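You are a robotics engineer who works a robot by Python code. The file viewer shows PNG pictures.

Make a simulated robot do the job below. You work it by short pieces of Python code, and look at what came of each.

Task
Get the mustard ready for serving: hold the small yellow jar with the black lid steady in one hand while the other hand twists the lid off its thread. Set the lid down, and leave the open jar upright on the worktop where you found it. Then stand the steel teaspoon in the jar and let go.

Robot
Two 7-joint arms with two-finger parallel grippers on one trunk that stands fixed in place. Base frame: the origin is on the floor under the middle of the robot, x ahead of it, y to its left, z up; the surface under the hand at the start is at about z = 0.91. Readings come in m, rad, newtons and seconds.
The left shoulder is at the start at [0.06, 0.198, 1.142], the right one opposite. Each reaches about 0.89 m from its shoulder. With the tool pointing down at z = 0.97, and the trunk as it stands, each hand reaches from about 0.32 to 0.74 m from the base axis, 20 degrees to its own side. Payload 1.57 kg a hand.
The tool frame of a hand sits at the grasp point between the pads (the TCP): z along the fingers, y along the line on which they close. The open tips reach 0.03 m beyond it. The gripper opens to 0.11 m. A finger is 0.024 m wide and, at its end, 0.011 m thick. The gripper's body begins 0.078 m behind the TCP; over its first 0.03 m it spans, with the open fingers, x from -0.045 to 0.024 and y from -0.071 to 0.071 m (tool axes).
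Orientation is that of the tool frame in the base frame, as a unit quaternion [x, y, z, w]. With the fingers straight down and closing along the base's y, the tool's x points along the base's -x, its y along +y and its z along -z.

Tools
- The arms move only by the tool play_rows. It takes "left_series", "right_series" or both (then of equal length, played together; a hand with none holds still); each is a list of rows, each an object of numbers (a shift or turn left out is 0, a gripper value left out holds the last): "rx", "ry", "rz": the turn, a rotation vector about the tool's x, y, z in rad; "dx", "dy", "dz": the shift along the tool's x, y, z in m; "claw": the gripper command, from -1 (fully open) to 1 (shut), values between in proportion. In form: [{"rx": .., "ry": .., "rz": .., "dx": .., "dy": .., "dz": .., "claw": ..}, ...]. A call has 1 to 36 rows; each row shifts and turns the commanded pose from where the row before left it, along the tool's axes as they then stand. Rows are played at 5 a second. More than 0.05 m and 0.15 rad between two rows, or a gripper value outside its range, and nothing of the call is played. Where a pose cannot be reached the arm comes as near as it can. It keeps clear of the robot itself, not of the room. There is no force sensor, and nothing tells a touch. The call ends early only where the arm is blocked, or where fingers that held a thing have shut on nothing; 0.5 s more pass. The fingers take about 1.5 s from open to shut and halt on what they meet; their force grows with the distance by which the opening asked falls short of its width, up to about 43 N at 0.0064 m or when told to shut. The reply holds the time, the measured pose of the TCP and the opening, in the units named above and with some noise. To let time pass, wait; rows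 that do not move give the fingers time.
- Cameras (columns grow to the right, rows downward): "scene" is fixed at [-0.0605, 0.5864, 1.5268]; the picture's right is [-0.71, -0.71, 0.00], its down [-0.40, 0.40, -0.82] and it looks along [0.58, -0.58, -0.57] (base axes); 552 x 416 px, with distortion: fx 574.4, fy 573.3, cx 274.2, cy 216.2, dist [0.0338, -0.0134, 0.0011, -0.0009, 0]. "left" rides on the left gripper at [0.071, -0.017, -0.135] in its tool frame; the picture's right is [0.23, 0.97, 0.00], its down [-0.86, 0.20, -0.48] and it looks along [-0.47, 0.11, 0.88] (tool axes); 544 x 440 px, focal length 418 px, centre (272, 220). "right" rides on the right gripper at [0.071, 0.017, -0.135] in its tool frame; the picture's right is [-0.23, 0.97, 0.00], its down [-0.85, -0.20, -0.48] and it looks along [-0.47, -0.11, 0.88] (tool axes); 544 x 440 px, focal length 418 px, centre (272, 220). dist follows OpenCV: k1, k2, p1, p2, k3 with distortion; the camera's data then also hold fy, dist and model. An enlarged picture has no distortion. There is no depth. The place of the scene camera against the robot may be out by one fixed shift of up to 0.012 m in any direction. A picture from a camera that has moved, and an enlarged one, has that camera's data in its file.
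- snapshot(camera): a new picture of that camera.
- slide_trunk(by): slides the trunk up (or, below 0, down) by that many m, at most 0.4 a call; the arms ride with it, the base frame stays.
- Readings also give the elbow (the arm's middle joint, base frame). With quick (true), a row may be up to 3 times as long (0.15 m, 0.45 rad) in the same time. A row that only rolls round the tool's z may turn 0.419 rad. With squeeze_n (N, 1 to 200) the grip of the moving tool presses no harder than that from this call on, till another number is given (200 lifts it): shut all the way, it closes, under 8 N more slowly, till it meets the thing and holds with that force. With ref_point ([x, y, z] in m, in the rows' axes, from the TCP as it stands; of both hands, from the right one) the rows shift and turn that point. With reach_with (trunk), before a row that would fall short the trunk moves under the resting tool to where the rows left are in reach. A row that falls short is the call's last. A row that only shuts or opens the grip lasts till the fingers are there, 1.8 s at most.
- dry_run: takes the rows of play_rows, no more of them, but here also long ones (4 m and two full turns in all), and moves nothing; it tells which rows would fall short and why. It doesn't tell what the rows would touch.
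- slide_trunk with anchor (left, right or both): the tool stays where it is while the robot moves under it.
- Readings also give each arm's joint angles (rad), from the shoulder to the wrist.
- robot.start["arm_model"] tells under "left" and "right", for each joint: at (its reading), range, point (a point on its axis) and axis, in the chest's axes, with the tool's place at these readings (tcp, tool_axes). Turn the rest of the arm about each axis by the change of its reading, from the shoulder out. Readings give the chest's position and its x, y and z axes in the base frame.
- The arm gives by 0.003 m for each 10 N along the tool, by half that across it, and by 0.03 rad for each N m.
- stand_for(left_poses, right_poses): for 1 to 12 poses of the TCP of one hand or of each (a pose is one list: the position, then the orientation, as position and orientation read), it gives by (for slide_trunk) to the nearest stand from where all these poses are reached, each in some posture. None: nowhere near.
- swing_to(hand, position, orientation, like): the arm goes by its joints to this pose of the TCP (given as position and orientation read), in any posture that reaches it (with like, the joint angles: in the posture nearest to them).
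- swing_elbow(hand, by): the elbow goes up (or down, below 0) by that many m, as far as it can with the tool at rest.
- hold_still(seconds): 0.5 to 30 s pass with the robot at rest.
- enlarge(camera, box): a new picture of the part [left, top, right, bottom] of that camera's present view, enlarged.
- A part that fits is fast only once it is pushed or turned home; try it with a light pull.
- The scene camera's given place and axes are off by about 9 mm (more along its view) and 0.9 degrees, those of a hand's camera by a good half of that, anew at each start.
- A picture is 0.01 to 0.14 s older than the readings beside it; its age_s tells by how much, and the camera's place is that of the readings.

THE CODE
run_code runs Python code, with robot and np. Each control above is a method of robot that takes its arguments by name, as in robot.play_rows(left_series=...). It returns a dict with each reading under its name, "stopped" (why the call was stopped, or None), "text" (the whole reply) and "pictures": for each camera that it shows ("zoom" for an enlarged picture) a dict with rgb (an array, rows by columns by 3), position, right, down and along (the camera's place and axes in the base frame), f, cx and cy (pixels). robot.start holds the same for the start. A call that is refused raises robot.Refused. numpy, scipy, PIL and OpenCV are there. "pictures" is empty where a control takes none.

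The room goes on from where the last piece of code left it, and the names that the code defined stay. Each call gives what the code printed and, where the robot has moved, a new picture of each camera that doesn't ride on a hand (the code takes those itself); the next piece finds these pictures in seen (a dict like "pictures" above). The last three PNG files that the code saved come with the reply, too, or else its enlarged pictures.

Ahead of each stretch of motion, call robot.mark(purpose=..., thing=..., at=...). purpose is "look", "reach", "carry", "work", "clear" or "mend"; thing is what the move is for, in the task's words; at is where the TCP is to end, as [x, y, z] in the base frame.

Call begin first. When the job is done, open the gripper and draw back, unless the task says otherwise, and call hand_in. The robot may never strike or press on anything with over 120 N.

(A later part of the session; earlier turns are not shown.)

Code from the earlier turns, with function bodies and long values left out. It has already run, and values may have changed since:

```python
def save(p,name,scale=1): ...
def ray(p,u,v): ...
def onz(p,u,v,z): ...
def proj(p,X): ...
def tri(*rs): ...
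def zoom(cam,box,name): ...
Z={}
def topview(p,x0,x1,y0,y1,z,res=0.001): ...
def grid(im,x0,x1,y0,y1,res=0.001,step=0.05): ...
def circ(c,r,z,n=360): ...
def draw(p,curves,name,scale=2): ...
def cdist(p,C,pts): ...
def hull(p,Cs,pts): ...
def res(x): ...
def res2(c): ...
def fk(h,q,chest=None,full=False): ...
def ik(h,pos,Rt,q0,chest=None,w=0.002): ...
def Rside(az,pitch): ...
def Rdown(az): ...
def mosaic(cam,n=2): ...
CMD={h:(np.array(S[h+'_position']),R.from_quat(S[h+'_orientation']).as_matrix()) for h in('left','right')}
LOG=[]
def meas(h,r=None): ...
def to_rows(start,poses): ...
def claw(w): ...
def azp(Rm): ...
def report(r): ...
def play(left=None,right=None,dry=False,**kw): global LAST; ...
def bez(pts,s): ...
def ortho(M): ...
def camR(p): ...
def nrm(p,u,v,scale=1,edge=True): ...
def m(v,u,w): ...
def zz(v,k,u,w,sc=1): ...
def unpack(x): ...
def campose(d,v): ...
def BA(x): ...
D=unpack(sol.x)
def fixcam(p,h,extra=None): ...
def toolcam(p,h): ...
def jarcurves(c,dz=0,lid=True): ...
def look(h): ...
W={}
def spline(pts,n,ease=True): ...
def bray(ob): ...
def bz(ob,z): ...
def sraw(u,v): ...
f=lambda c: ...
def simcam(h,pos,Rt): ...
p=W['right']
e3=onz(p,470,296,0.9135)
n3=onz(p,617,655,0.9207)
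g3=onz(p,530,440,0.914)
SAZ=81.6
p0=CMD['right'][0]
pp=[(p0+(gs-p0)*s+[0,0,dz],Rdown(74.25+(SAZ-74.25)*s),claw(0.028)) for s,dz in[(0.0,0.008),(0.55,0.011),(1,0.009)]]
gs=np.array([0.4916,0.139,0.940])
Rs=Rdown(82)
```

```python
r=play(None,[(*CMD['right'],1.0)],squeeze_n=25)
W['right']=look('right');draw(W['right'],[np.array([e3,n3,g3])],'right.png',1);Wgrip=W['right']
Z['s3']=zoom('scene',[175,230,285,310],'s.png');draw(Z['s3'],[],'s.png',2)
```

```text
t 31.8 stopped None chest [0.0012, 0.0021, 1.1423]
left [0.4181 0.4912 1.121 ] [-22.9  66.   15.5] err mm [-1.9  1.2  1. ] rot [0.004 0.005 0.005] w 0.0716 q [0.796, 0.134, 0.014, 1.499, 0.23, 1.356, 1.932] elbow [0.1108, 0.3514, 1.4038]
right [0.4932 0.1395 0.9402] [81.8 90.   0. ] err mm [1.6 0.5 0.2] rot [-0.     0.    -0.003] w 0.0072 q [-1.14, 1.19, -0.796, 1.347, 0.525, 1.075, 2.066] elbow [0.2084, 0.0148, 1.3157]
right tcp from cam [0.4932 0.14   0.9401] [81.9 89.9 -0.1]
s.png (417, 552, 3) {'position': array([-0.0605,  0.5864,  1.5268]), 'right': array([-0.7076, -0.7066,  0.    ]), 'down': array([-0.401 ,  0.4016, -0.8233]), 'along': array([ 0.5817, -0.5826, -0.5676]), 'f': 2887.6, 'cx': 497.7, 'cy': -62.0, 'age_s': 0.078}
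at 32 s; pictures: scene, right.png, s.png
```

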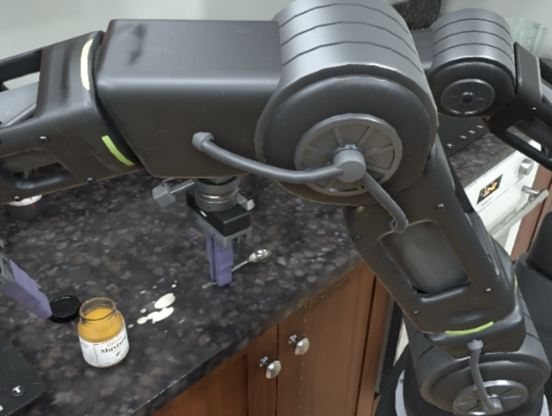

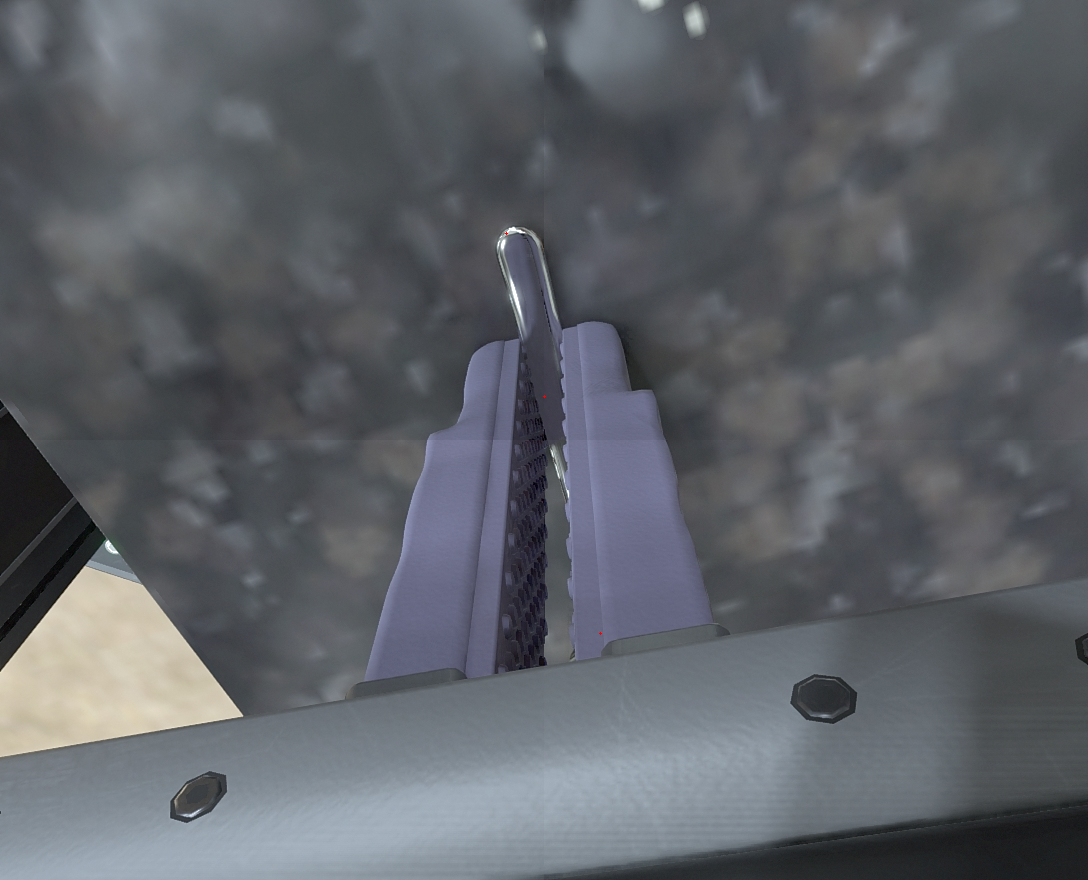

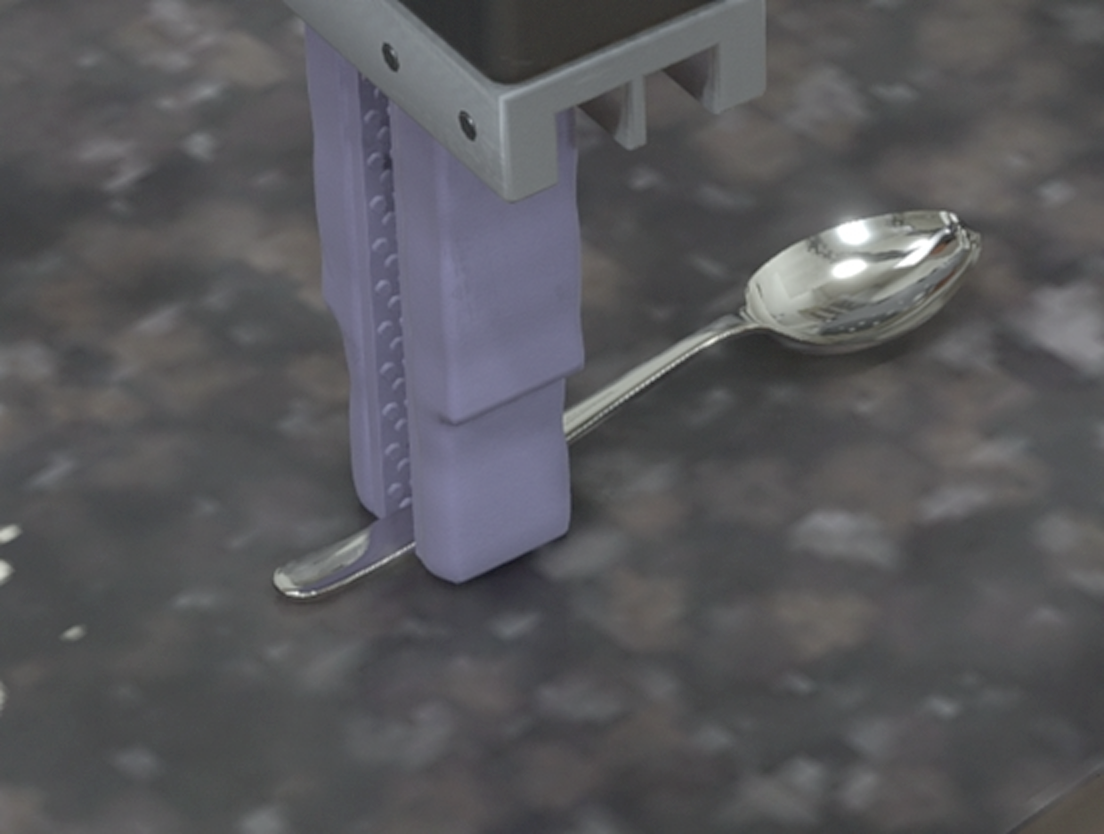

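```python
p0=CMD['right'][0].copy()
dI=np.array([np.cos(np.radians(82)),np.sin(np.radians(82)),0])
jar2=np.array([0.4862,0.355])
over=np.array([*jar2,1.118])-0.025*dI
first=[(p0+[0,0,0.007],Rs,1.0),(p0+[0,0,0.022],Rs,1.0)]
n=15
s=np.arange(1,n+1)/n;s=0.45*s+0.55*(3*s**2-2*s**3)
p1=first[-1][0]
carry=[(bez([p1,p1+[-0.005,0.02,0.08],over+[0,-0.09,0.01],over],t),Rside(82,90*(1-t)),1.0) for t in s]
for c in carry: print(c[0],c[0]+c[1]@[-0.104,0,0.023],c[0]+c[1]@[0,0,-0.243])
print(max(abs(r_['ry']) for r_ in to_rows(CMD['right'],first+carry)))
d=play(None,first+carry+[(over-[0,0,z],Rside(82,0),1.0) for z in(0.03,0.06,0.1)],dry=True)
if 'every row' in d['text']:
    robot.mark(purpose='carry',thing='steel teaspoon',at=[float(over[0]),float(over[1]),1.022])
    r=play(None,first)
    W['right']=look('right');draw(W['right'],[],'right.png',1)
    Z['s3']=zoom('scene',[175,220,285,300],'s.png');draw(Z['s3'],[],'s.png',2)
```

```text
[0.491  0.1415 0.9709] [0.4768 0.04   0.9419] [0.4891 0.1275 1.2135]
[0.4903 0.1456 0.9829] [0.4764 0.0466 0.946 ] [0.4857 0.1129 1.2236]
[0.4895 0.1516 0.9974] [0.4761 0.0566 0.9512] [0.4817 0.0965 1.2339]
[0.4885 0.1601 1.0138] [0.476  0.0706 0.9574] [0.4773 0.0798 1.2428]
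[0.4876 0.171  1.0312] [0.476  0.0888 0.9645] [0.4726 0.0642 1.249 ]
[0.4866 0.1843 1.0489] [0.4763 0.1112 0.9721] [0.4679 0.0511 1.2512]
[0.4857 0.1999 1.0658] [0.4769 0.1374 0.98  ] [0.4634 0.0415 1.2487]
[0.4849 0.2172 1.0812] [0.4778 0.1666 0.9878] [0.4594 0.0361 1.2412]
[0.4842 0.2358 1.0943] [0.4789 0.1977 0.995 ] [0.456  0.0354 1.2289]
[0.4836 0.2548 1.1047] [0.4801 0.2295 1.0013] [0.4533 0.0391 1.2125]
[0.4832 0.2736 1.112 ] [0.4814 0.2607 1.0063] [0.4514 0.0467 1.1931]
[0.483  0.2912 1.1165] [0.4828 0.2898 1.01  ] [0.45   0.057  1.1722]
[0.4828 0.3071 1.1185] [0.484  0.3156 1.0123] [0.4493 0.0687 1.1515]
[0.4827 0.3203 1.1187] [0.4851 0.337  1.0136] [0.449  0.0801 1.1328]
[0.4827 0.3302 1.118 ] [0.4859 0.353  1.014 ] [0.4489 0.0896 1.118 ]
0.13338969696575312
every row is in reach
t 32.7 stopped None chest [0.0011, 0.002, 1.1422]
left [0.4179 0.4912 1.1211] [-22.9  66.   15.5] err mm [-2.1  1.2  1.1] rot [0.004 0.005 0.005] w 0.0716 q [0.796, 0.134, 0.014, 1.499, 0.23, 1.356, 1.932] elbow [0.1108, 0.3514, 1.4038]
right [0.4921 0.1378 0.9617] [81.8 90.1 -0.1] err mm [ 0.5 -1.2 -0.3] rot [-0.001  0.002 -0.003] w 0.0072 q [-1.152, 1.157, -0.812, 1.34, 0.508, 1.115, 2.077] elbow [0.2047, 0.0086, 1.324]
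right tcp from cam [0.4921 0.1381 0.9619] [81.9 90.  -0.1]
s.png (417, 552, 3) {'position': array([-0.0605,  0.5864,  1.5268]), 'right': array([-0.7076, -0.7066,  0.    ]), 'down': array([-0.401 ,  0.4016, -0.8233]), 'along': array([ 0.5817, -0.5826, -0.5676]), 'f': 2885.5, 'cx': 497.7, 'cy': -11.7, 'age_s': 0.091}
at 33 s; pictures: scene, right.png, s.png
```

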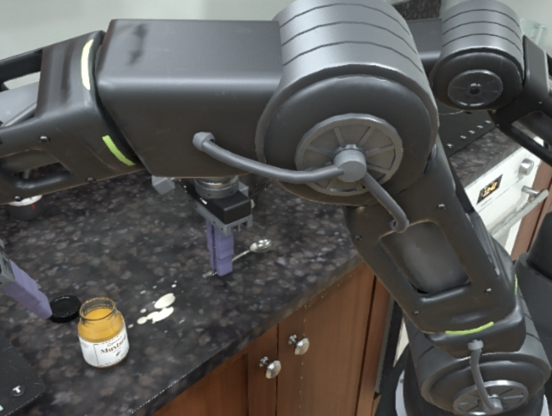

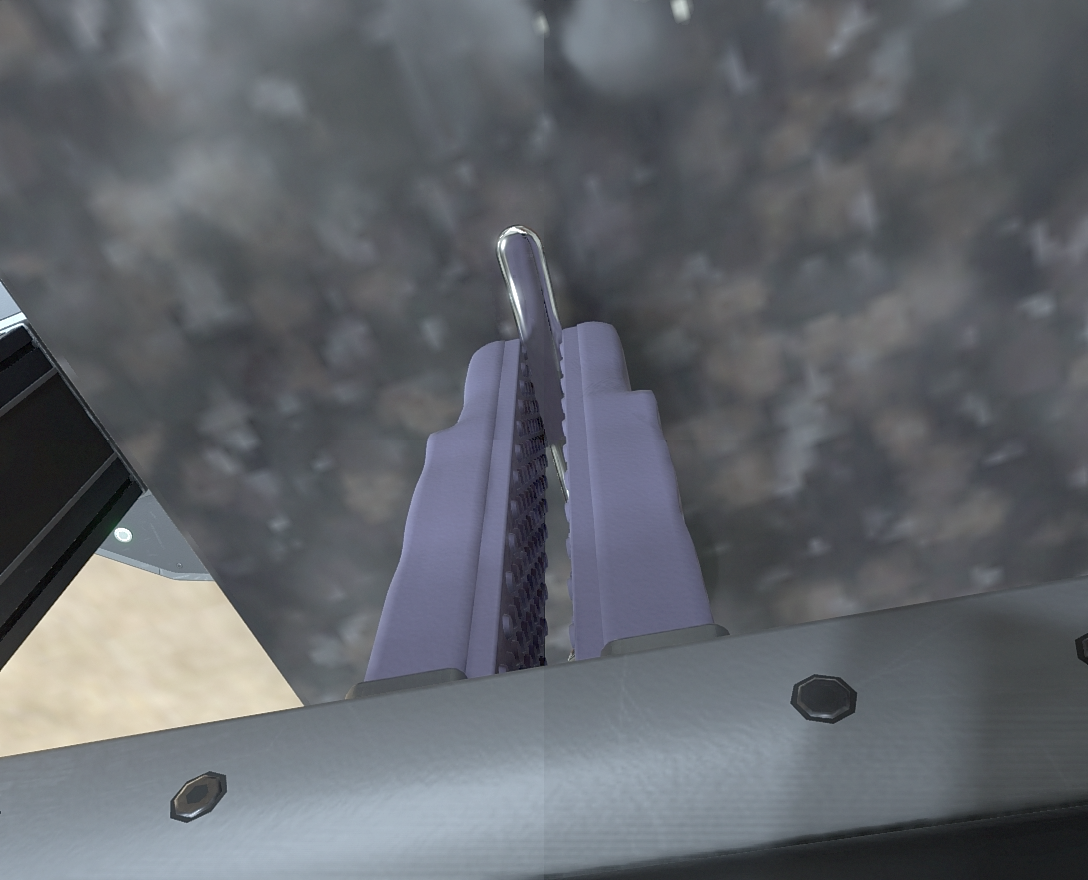

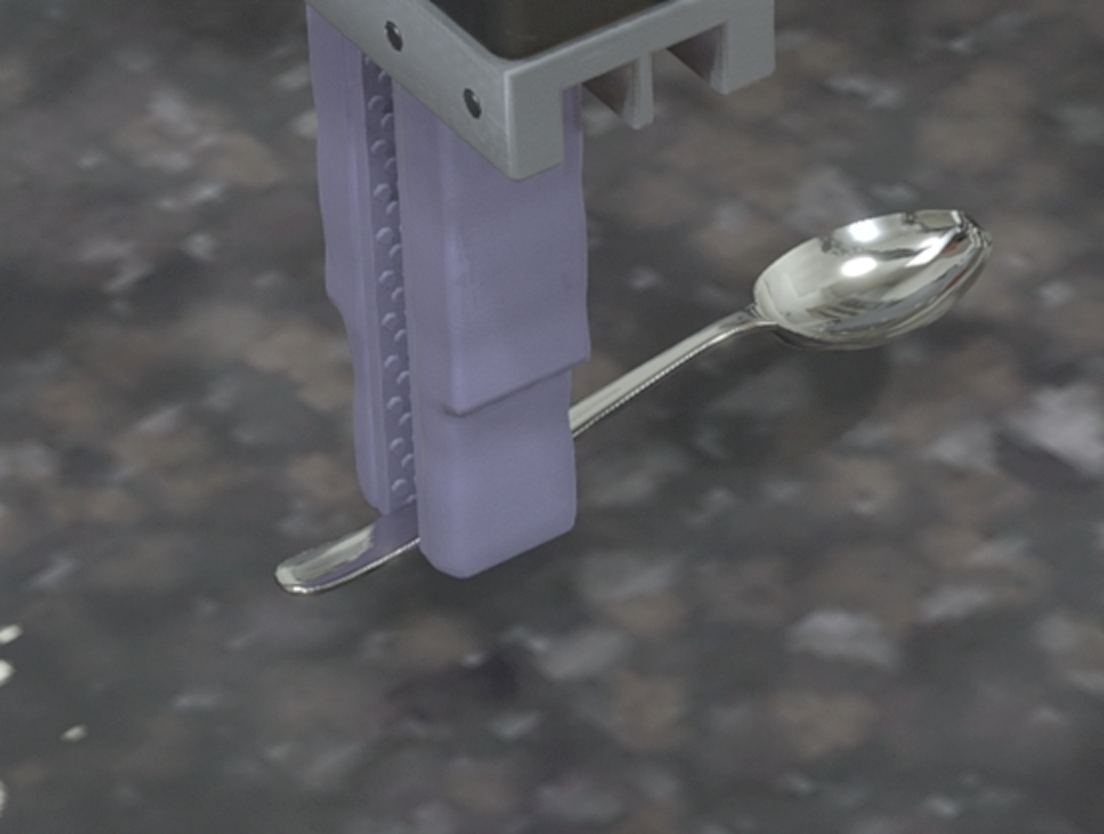

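```python
r=play(None,carry)
W['right']=look('right');draw(W['right'],jarcurves(jar2,lid=False)+[circ(jar2,0.019,0.995,60)],'right.png',1)
Z['l5']=zoom('left',[280,0,460,135],'l.png');pl=fixcam(Z['l5'],'left');draw(pl,[circ(jar2,0.019,0.995,60),np.array([[*jar2,z] for z in np.arange(0.995,1.1,0.005)])],'l.png',2)
def fixscene(p):
    q=dict(p);o,Rc=campose(D,'S');q['position']=o;q['right'],q['down'],q['along']=Rc.T;return q
Z['s5']=zoom('scene',[10,210,170,340],'s.png');ps=fixscene(Z['s5']);draw(ps,[circ(jar2,0.019,0.995,60),np.array([[*jar2,z] for z in np.arange(0.995,1.1,0.005)])],'s.png',2)
```

```text
t 36.2 stopped None chest [0.0012, 0.0009, 1.1414]
left [0.418  0.4912 1.121 ] [-22.9  66.   15.5] err mm [-2.   1.2  1. ] rot [0.004 0.005 0.005] w 0.0716 q [0.798, 0.134, 0.012, 1.501, 0.232, 1.354, 1.93] elbow [0.1145, 0.351, 1.4049]
right [0.4804 0.3296 1.1169] [81.9  0.1  0.2] err mm [-2.3 -0.6 -1.1] rot [-0.002 -0.004 -0.002] w 0.0072 q [-0.637, 0.937, -0.054, 1.691, 2.103, 0.944, 0.435] elbow [0.2774, -0.1009, 1.3404]
right tcp from cam [0.4835 0.3292 1.1173] [81.9  0.2  0.3]
l.png (440, 544, 3) {'position': array([0.4532, 0.5387, 1.2642]), 'right': array([-0.1633, -0.9239,  0.3462]), 'down': array([-0.9617,  0.2273,  0.1532]), 'along': array([-0.2202, -0.3079, -0.9256]), 'f': 1264.0, 'cx': -24.2, 'cy': 664.9, 'age_s': 0.092}
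s.png (417, 552, 3) {'position': array([-0.0605,  0.5864,  1.5268]), 'right': array([-0.7076, -0.7066,  0.    ]), 'down': array([-0.401 ,  0.4016, -0.8233]), 'along': array([ 0.5817, -0.5826, -0.5676]), 'f': 1845.3, 'cx': 863.7, 'cy': 20.0, 'age_s': 0.077}
at 36 s; pictures: scene, right.png, l.png, s.png
```

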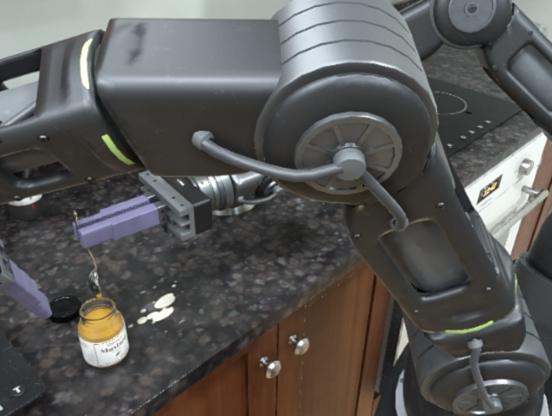

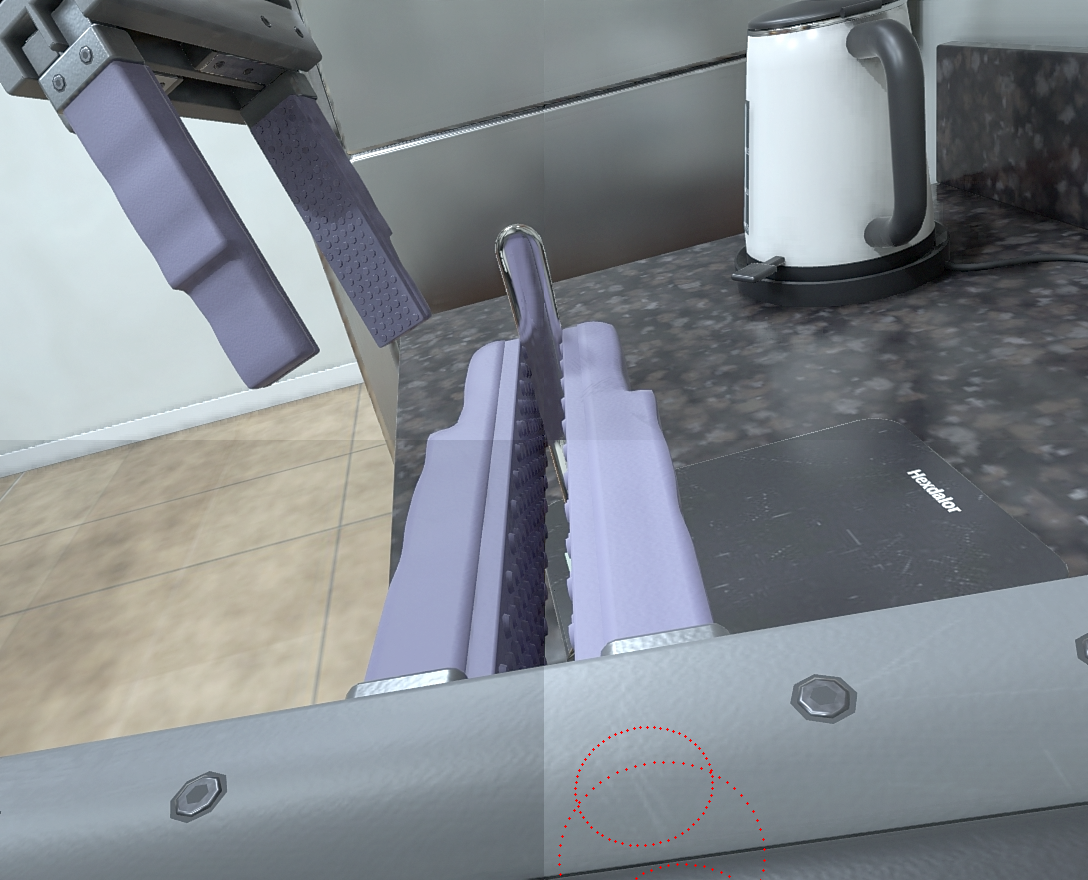

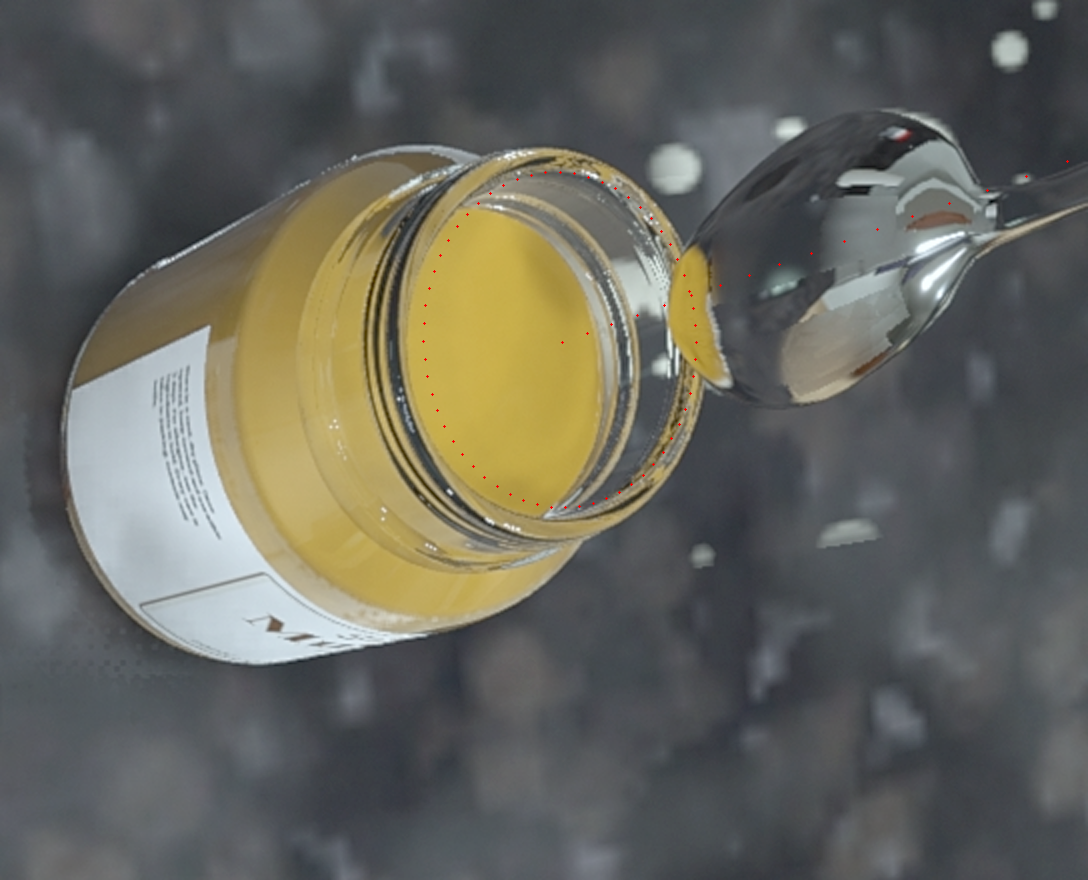

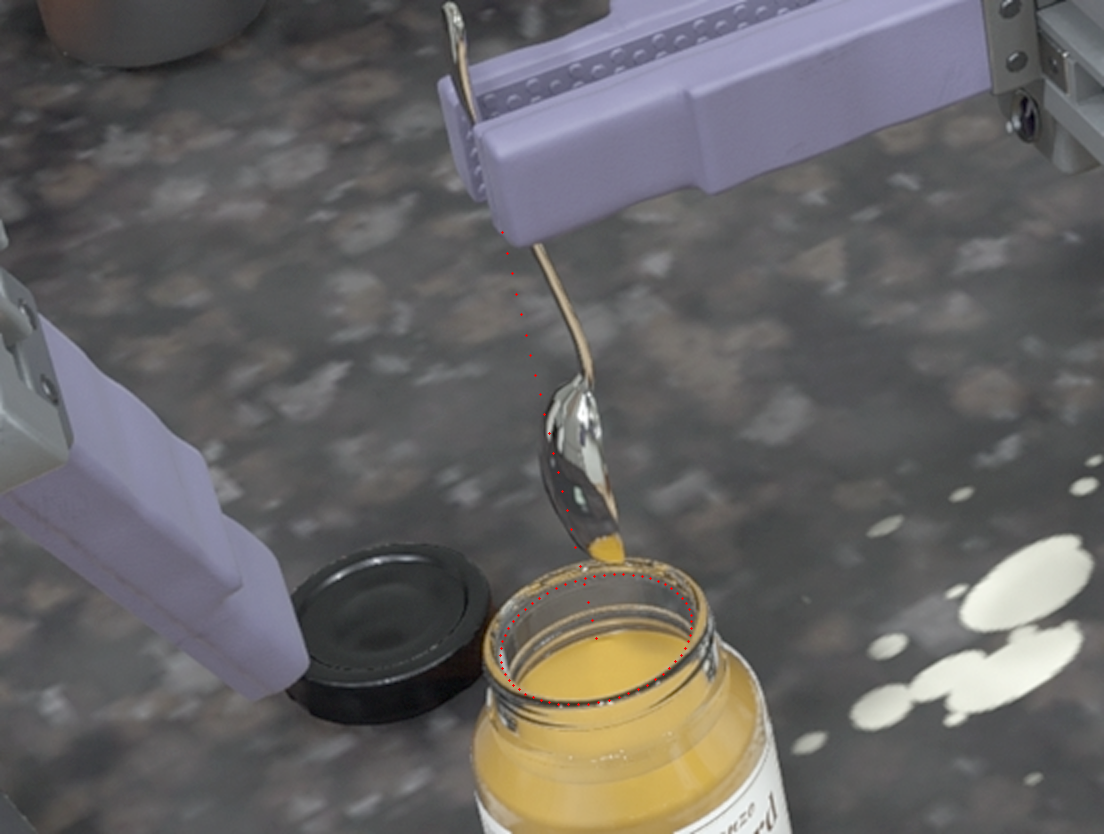

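```python
def r2(p,u,v): return ray(p,(u+.5)/2,(v+.5)/2)
mo=tri(r2(pl,550,345),r2(ps,596,637));tp=tri(r2(pl,672,325),r2(ps,615,562));nk=tri(r2(pl,990,222),r2(ps,586,378))
print('mouth',mo,'\ntip',tp,'\nneck',nk)
for z in(1.035,1.04):
    a=onz(pl,880/2,109/2,z);b=onz(pl,790/2,406/2,z);print(a,b,(a+b)/2,np.linalg.norm(a-b))
print('neck on z',onz(pl,990/2,222/2,1.060),onz(ps,586/2,378/2,1.060),'tip on z',onz(ps,615/2,562/2,1.013))
```

```text
mouth (array([0.4861, 0.3554, 0.9944]), [0.0007130146040579612, 0.0007130146040578885]) 
tip (array([0.4849, 0.349 , 1.0107]), [0.0015285175056636974, 0.0015285175056636716]) 
neck (array([0.4849, 0.3463, 1.0578]), [0.001382179951959879, 0.0013821799519597774])
[0.5003 0.3406 1.035 ] [0.4719 0.3551 1.035 ] [0.4861 0.3478 1.035 ] 0.031919543821337756
[0.4993 0.3449 1.04  ] [0.4715 0.3591 1.04  ] [0.4854 0.352  1.04  ] 0.031234161921694776
neck on z [0.4841 0.3502 1.06  ] [0.484 0.346 1.06 ] tip on z [0.484  0.3485 1.013 ]
at 36 s; pictures: none, as the robot has not moved
```

```python
p0=CMD['right'][0].copy();RI=CMD['right'][1]
off=np.array([0.0015,0.0045,0])
r=play(None,[(p0+off*a-[0,0,z],RI,1.0) for a,z in[(0.7,0.004),(1,0.014),(1,0.028),(1,0.041),(1,0.05)]])
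def views3():
    global pl,ps
    W['right']=look('right');draw(W['right'],[],'right.png',1)
    pl=fixcam(robot.enlarge(camera='left',box=[280,0,460,135])['pictures']['zoom'],'left');draw(pl,[],'l.png',2)
    ps=fixscene(robot.enlarge(camera='scene',box=[10,240,190,376])['pictures']['zoom']);draw(ps,[],'s.png',2)
views3()
```

```text
t 37.5 stopped None chest [0.0021, 0.0022, 1.1432]
left [0.4181 0.4912 1.1213] [-22.9  66.   15.5] err mm [-1.9  1.2  1.3] rot [0.004 0.005 0.005] w 0.0716 q [0.798, 0.134, 0.012, 1.501, 0.232, 1.354, 1.93] elbow [0.1145, 0.351, 1.4049]
right [0.4849 0.3349 1.0676] [81.8  0.   0.2] err mm [ 0.7  0.2 -0.4] rot [-0.001 -0.003 -0.003] w 0.0072 q [-0.623, 1.065, -0.068, 1.642, 2.135, 1.004, 0.368] elbow [0.2938, -0.084, 1.3116]
right tcp from cam [0.4845 0.3359 1.0668] [81.9  0.1  0.2]
at 38 s; pictures: scene, right.png, l.png, s.png
```

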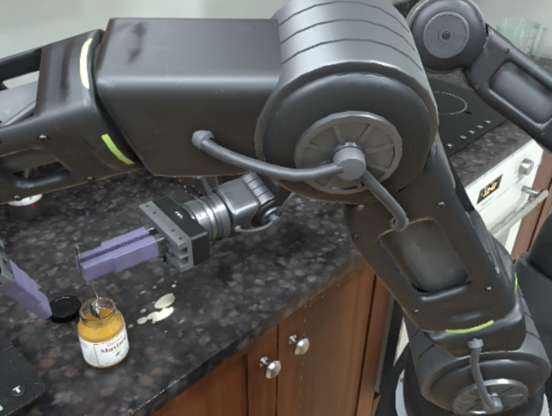

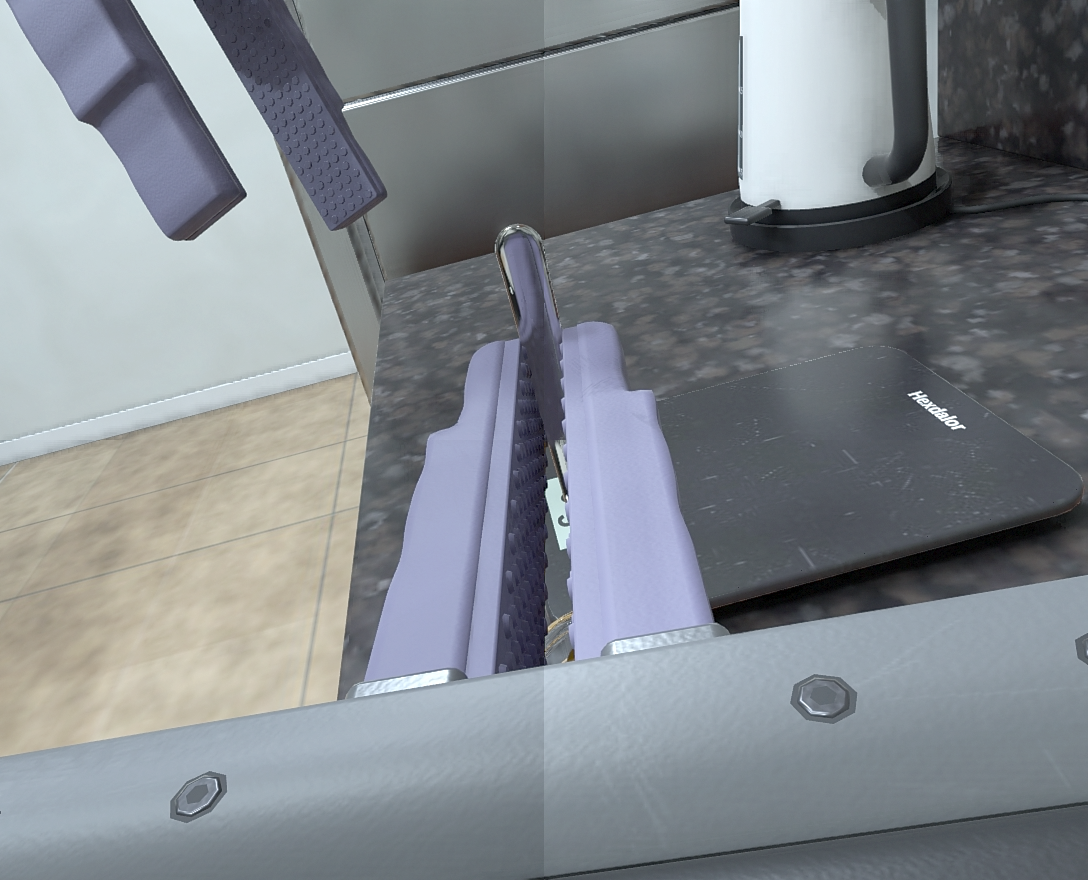

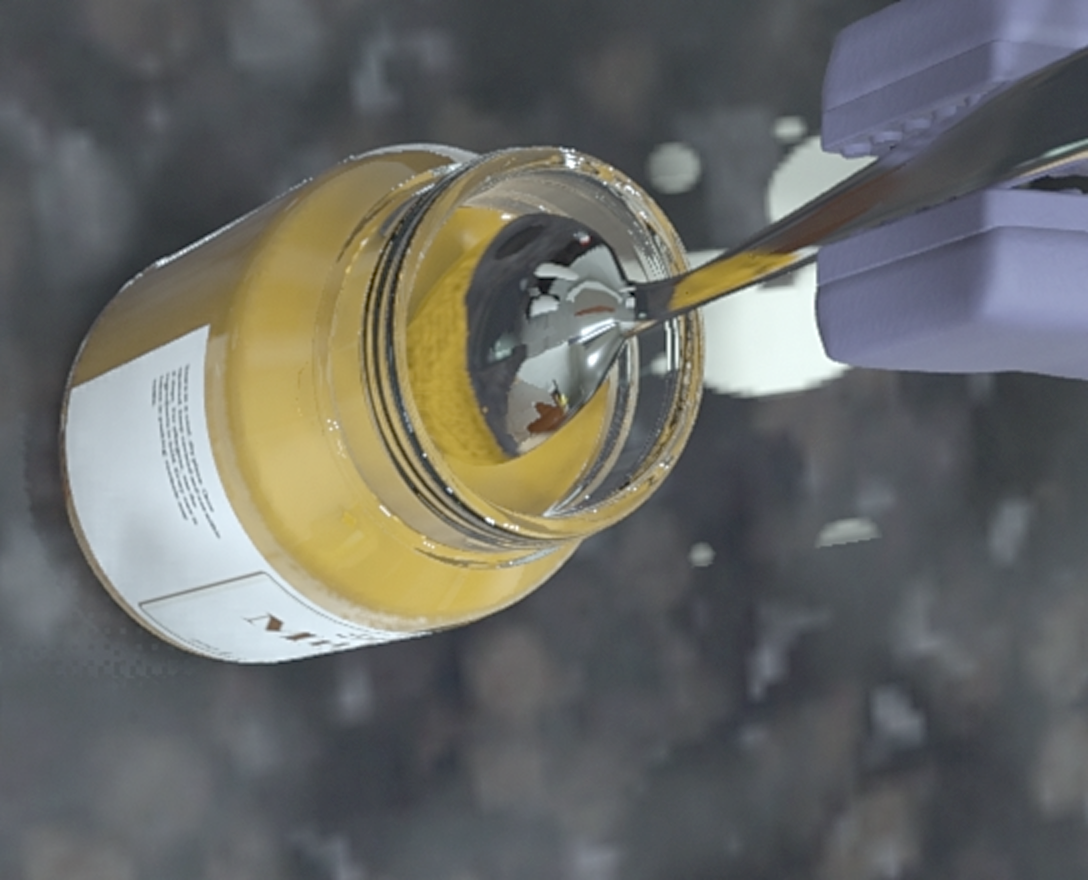

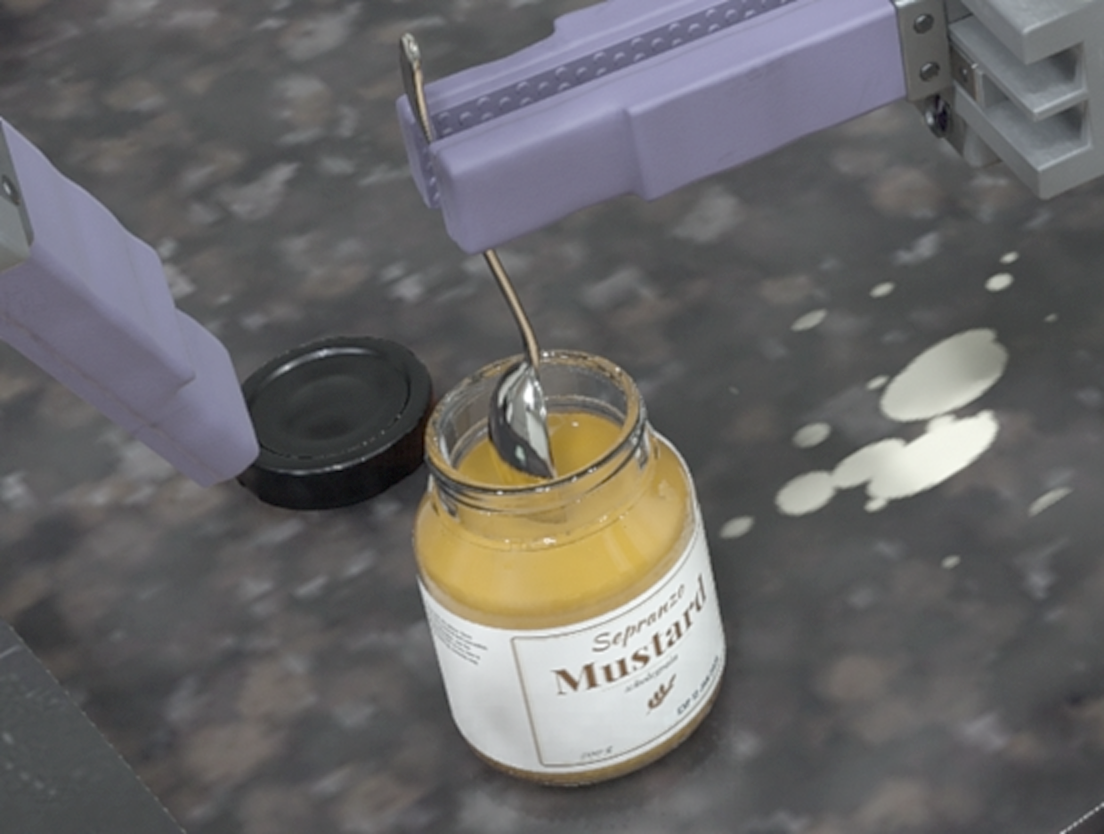

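```python
tt=np.array([-0.105,0,0.020])
p0=CMD['right'][0].copy();t0=p0+RI@tt;print(t0)
pp=[]
for z,a in[(0.009,1),(0.022,4),(0.034,7),(0.042,9),(0.0455,10)]:
    Rm=Rside(82,a);pp.append((t0-[0,0,z]-Rm@tt,Rm,1.0))
robot.mark(purpose='carry',thing='steel teaspoon',at=[float(v) for v in pp[-1][0]])
r=play(None,pp)
views3()
```

```text
[0.487  0.3545 0.963 ]
t 39.3 stopped None chest [0.0021, 0.0024, 1.1431]
left [0.4181 0.4913 1.121 ] [-22.9  66.   15.5] err mm [-1.9  1.3  1. ] rot [0.004 0.005 0.005] w 0.0716 q [0.798, 0.134, 0.012, 1.501, 0.232, 1.353, 1.93] elbow [0.1145, 0.351, 1.4049]
right [0.4881 0.3524 1.0225] [82.1  9.9  0.1] err mm [ 1.3 -0.7 -1.9] rot [ 0.002 -0.002  0.001] w 0.0072 q [-0.667, 1.117, -0.089, 1.564, 2.07, 0.836, 0.456] elbow [0.2915, -0.0651, 1.3]
right tcp from cam [0.4879 0.3524 1.0225] [82.1  9.7  0.1]
at 40 s; pictures: scene, right.png, l.png, s.png
```

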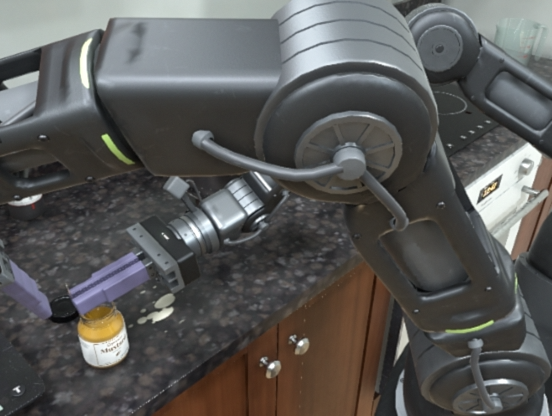

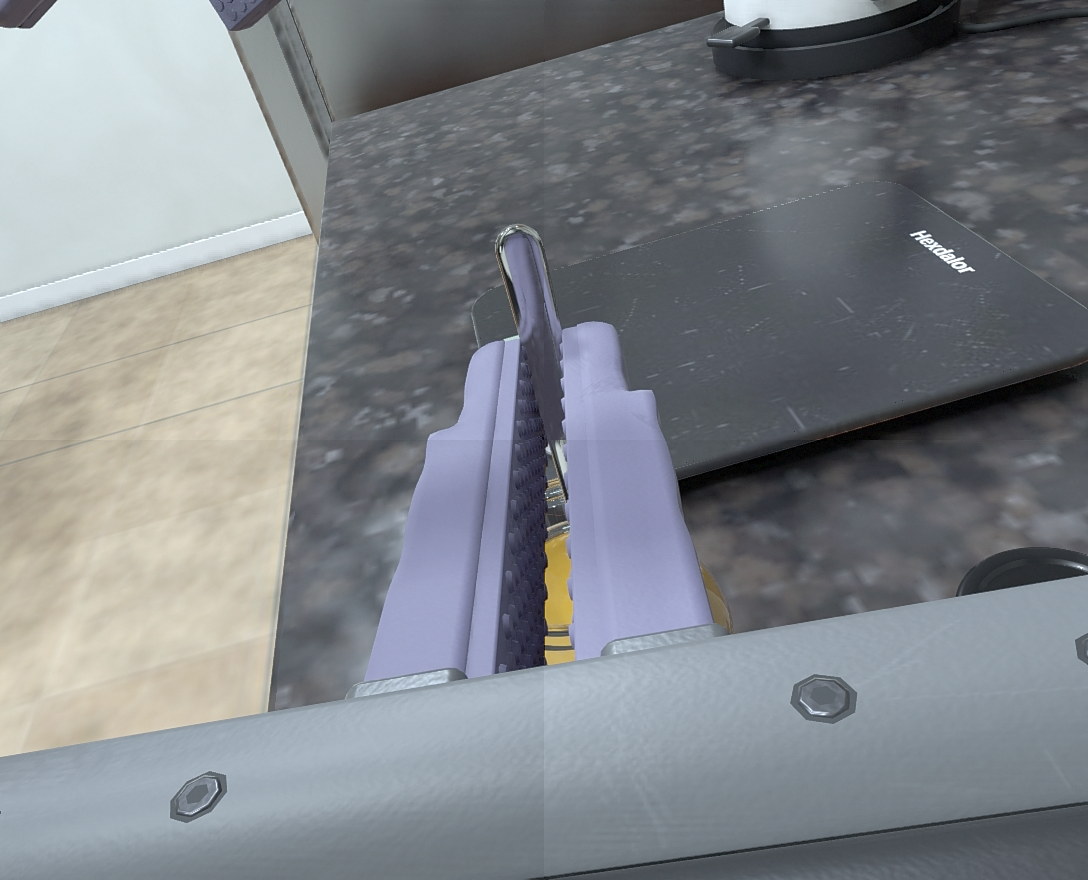

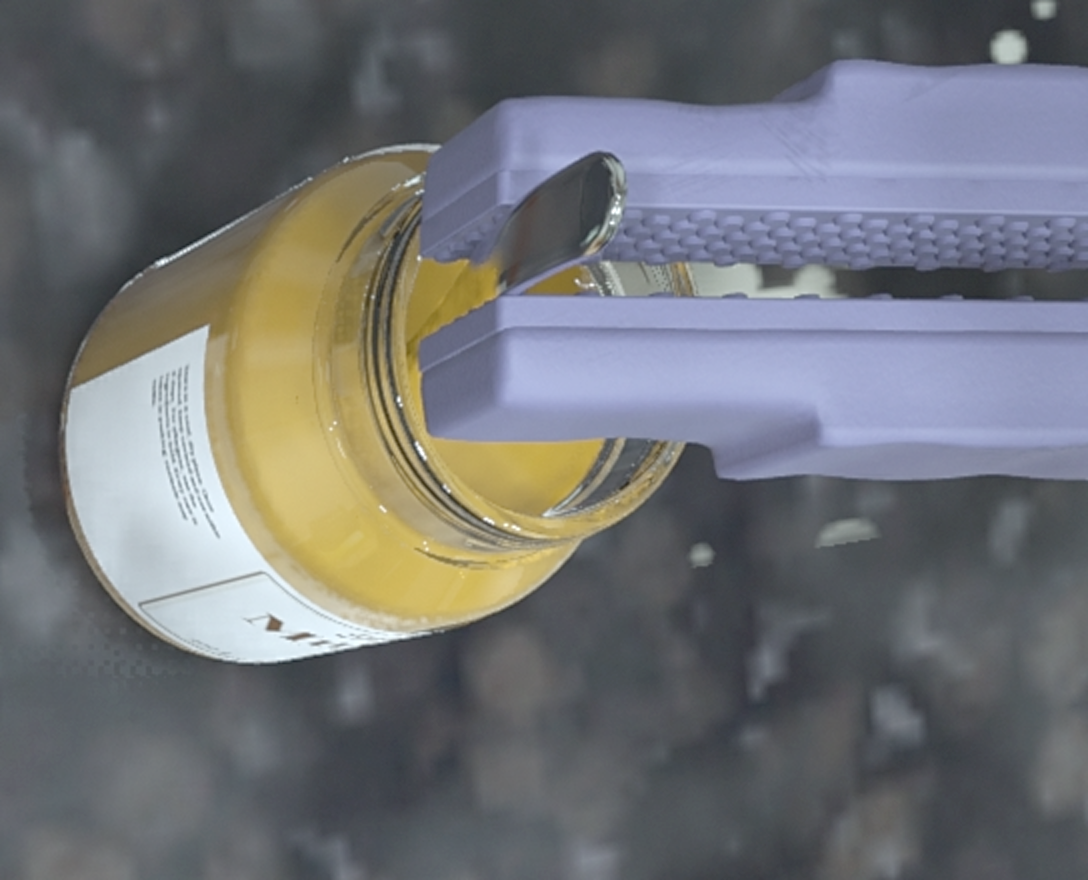

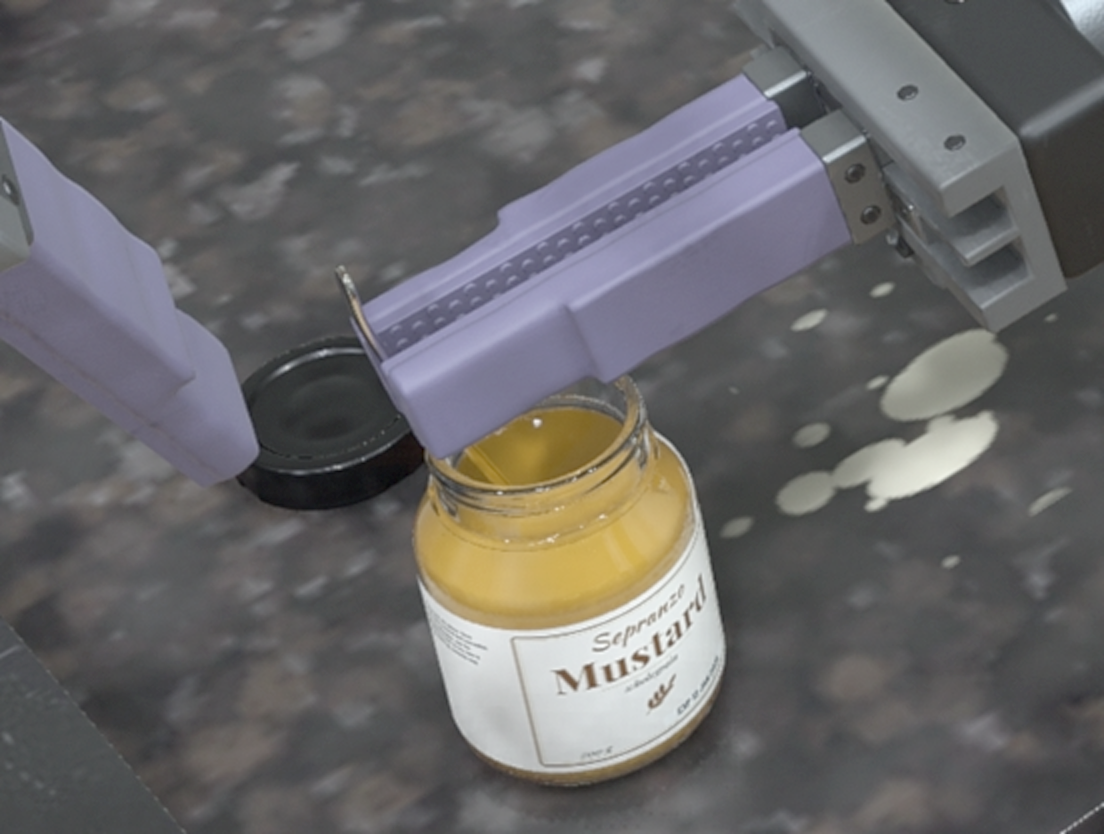

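```python
p0,Rm=CMD['right']
away=p0-0.10*Rm[:,2]+[0,0,0.045]
robot.mark(purpose='clear',thing='steel teaspoon',at=[float(v) for v in away])
r=play(None,[(p0,Rm,claw(0.04))])
views3()
```

```text
t 40.8 stopped None chest [0.002, 0.0023, 1.1431]
left [0.418  0.4913 1.121 ] [-22.9  66.   15.5] err mm [-2.   1.3  1. ] rot [0.004 0.005 0.005] w 0.0716 q [0.798, 0.134, 0.012, 1.501, 0.232, 1.353, 1.93] elbow [0.1145, 0.351, 1.4049]
right [0.4885 0.3526 1.0225] [81.8  9.8  0.1] err mm [ 1.7 -0.5 -1.9] rot [ 0.003 -0.002 -0.004] w 0.0402 q [-0.667, 1.117, -0.089, 1.56, 2.068, 0.834, 0.459] elbow [0.2911, -0.0643, 1.3]
right tcp from cam [0.4882 0.3527 1.0225] [82.1  9.7  0. ]
at 41 s; pictures: scene, right.png, l.png, s.png
```

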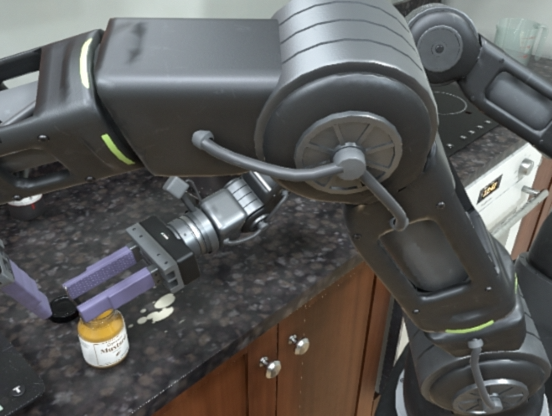

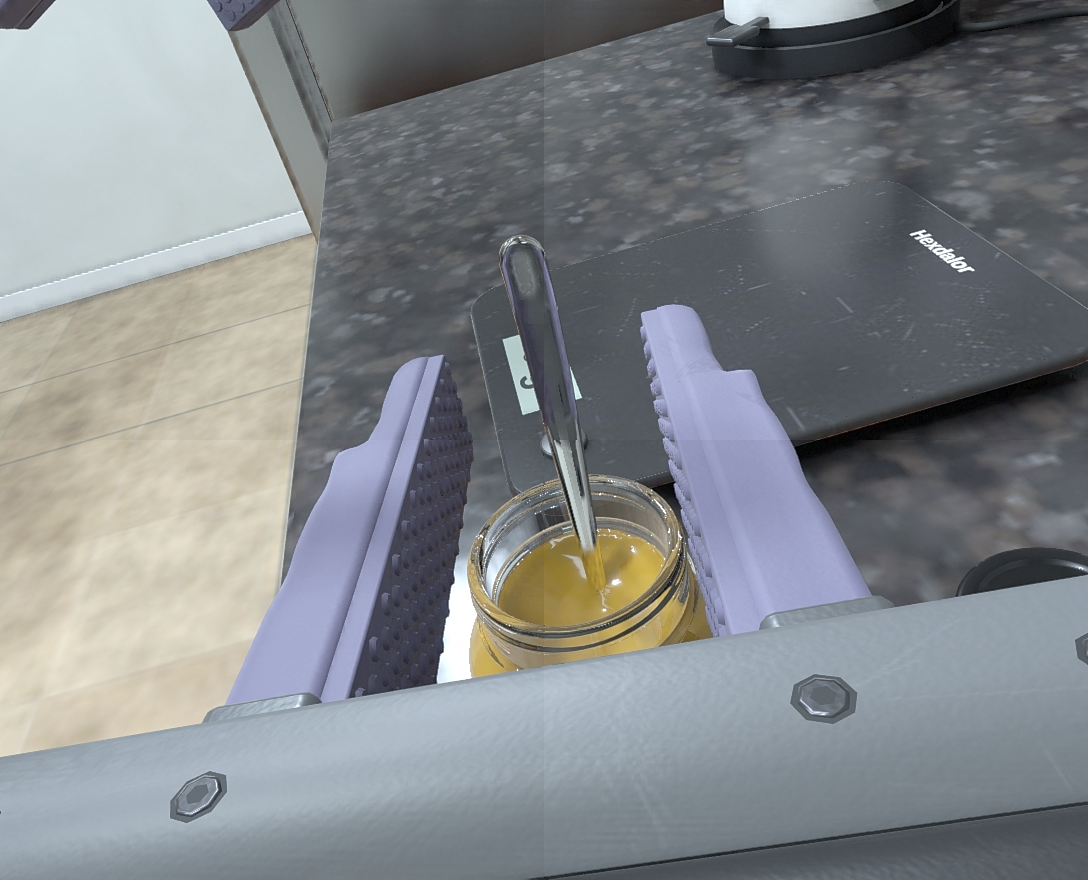

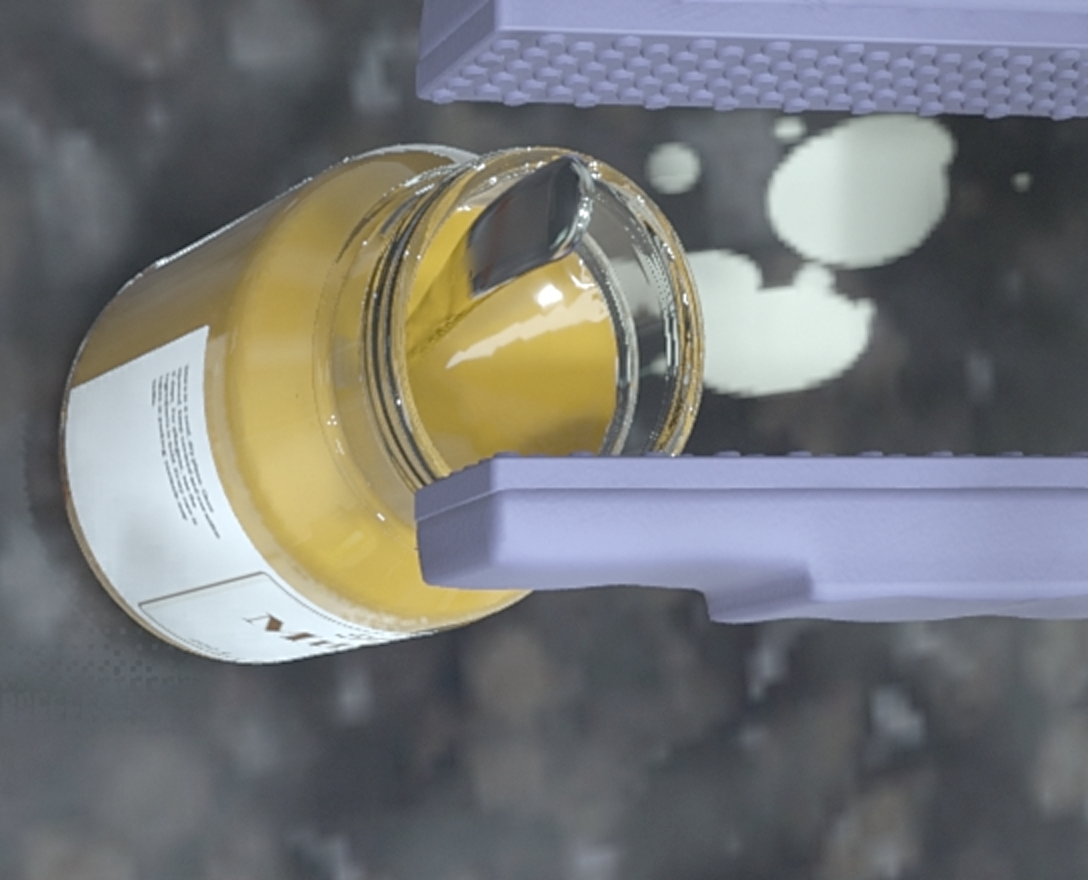

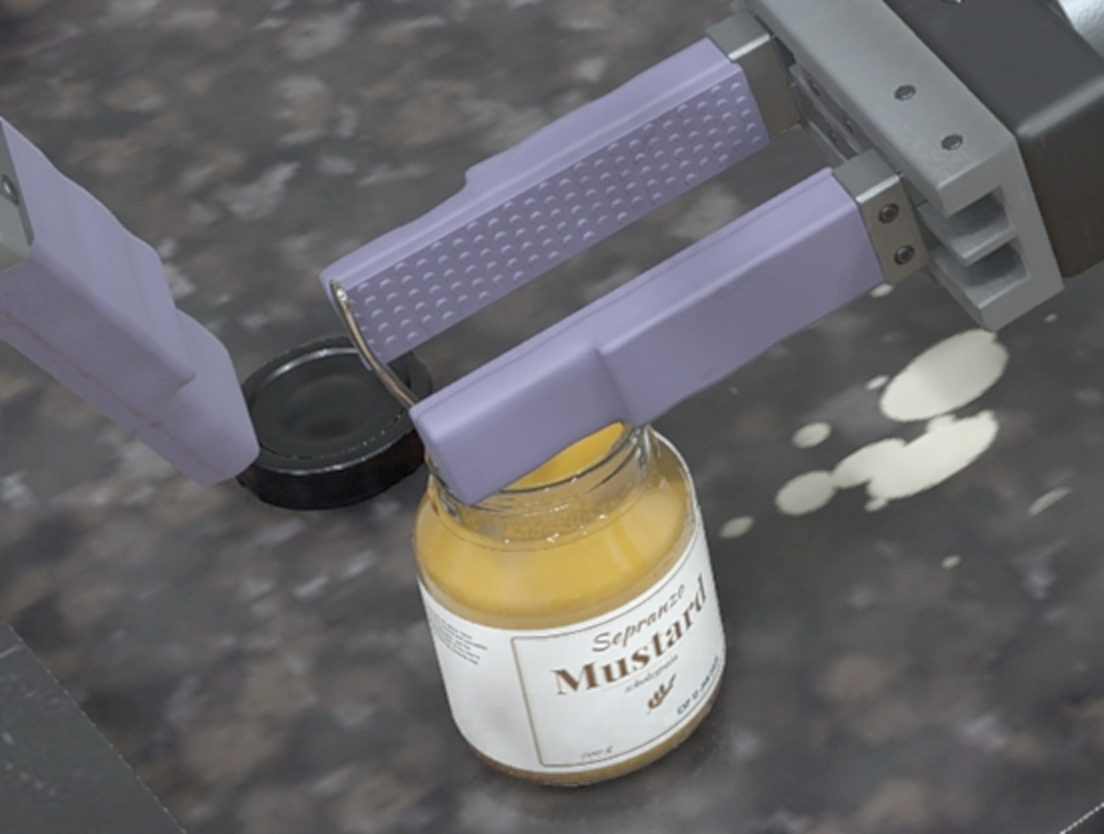

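```python
pp=[(bez([p0,away],s),Rm,claw(0.04+0.05*s)) for s in(0.12,0.38,0.68,0.9,1)]
d=play(None,pp,dry=True)
if 'every row' in d['text']:
    r=play(None,pp)
    views3()
```

```text
every row is in reach
t 42.1 stopped None chest [0.0024, 0.0018, 1.1405]
left [0.4181 0.4913 1.1209] [-22.9  66.   15.5] err mm [-1.9  1.3  0.9] rot [0.004 0.005 0.005] w 0.0716 q [0.798, 0.136, 0.012, 1.497, 0.232, 1.356, 1.932] elbow [0.1126, 0.3528, 1.4054]
right [0.4738 0.2558 1.0847] [81.6 10.  -0.1] err mm [ 0.7  0.2 -2. ] rot [ 0.001  0.002 -0.006] w 0.0899 q [-0.623, 0.785, -0.162, 1.892, 1.953, 0.908, 0.503] elbow [0.2603, -0.1369, 1.3685]
right tcp from cam [0.4737 0.2577 1.085 ] [81.8  9.9 -0.1]
at 42 s; pictures: scene, right.png, l.png, s.png
```

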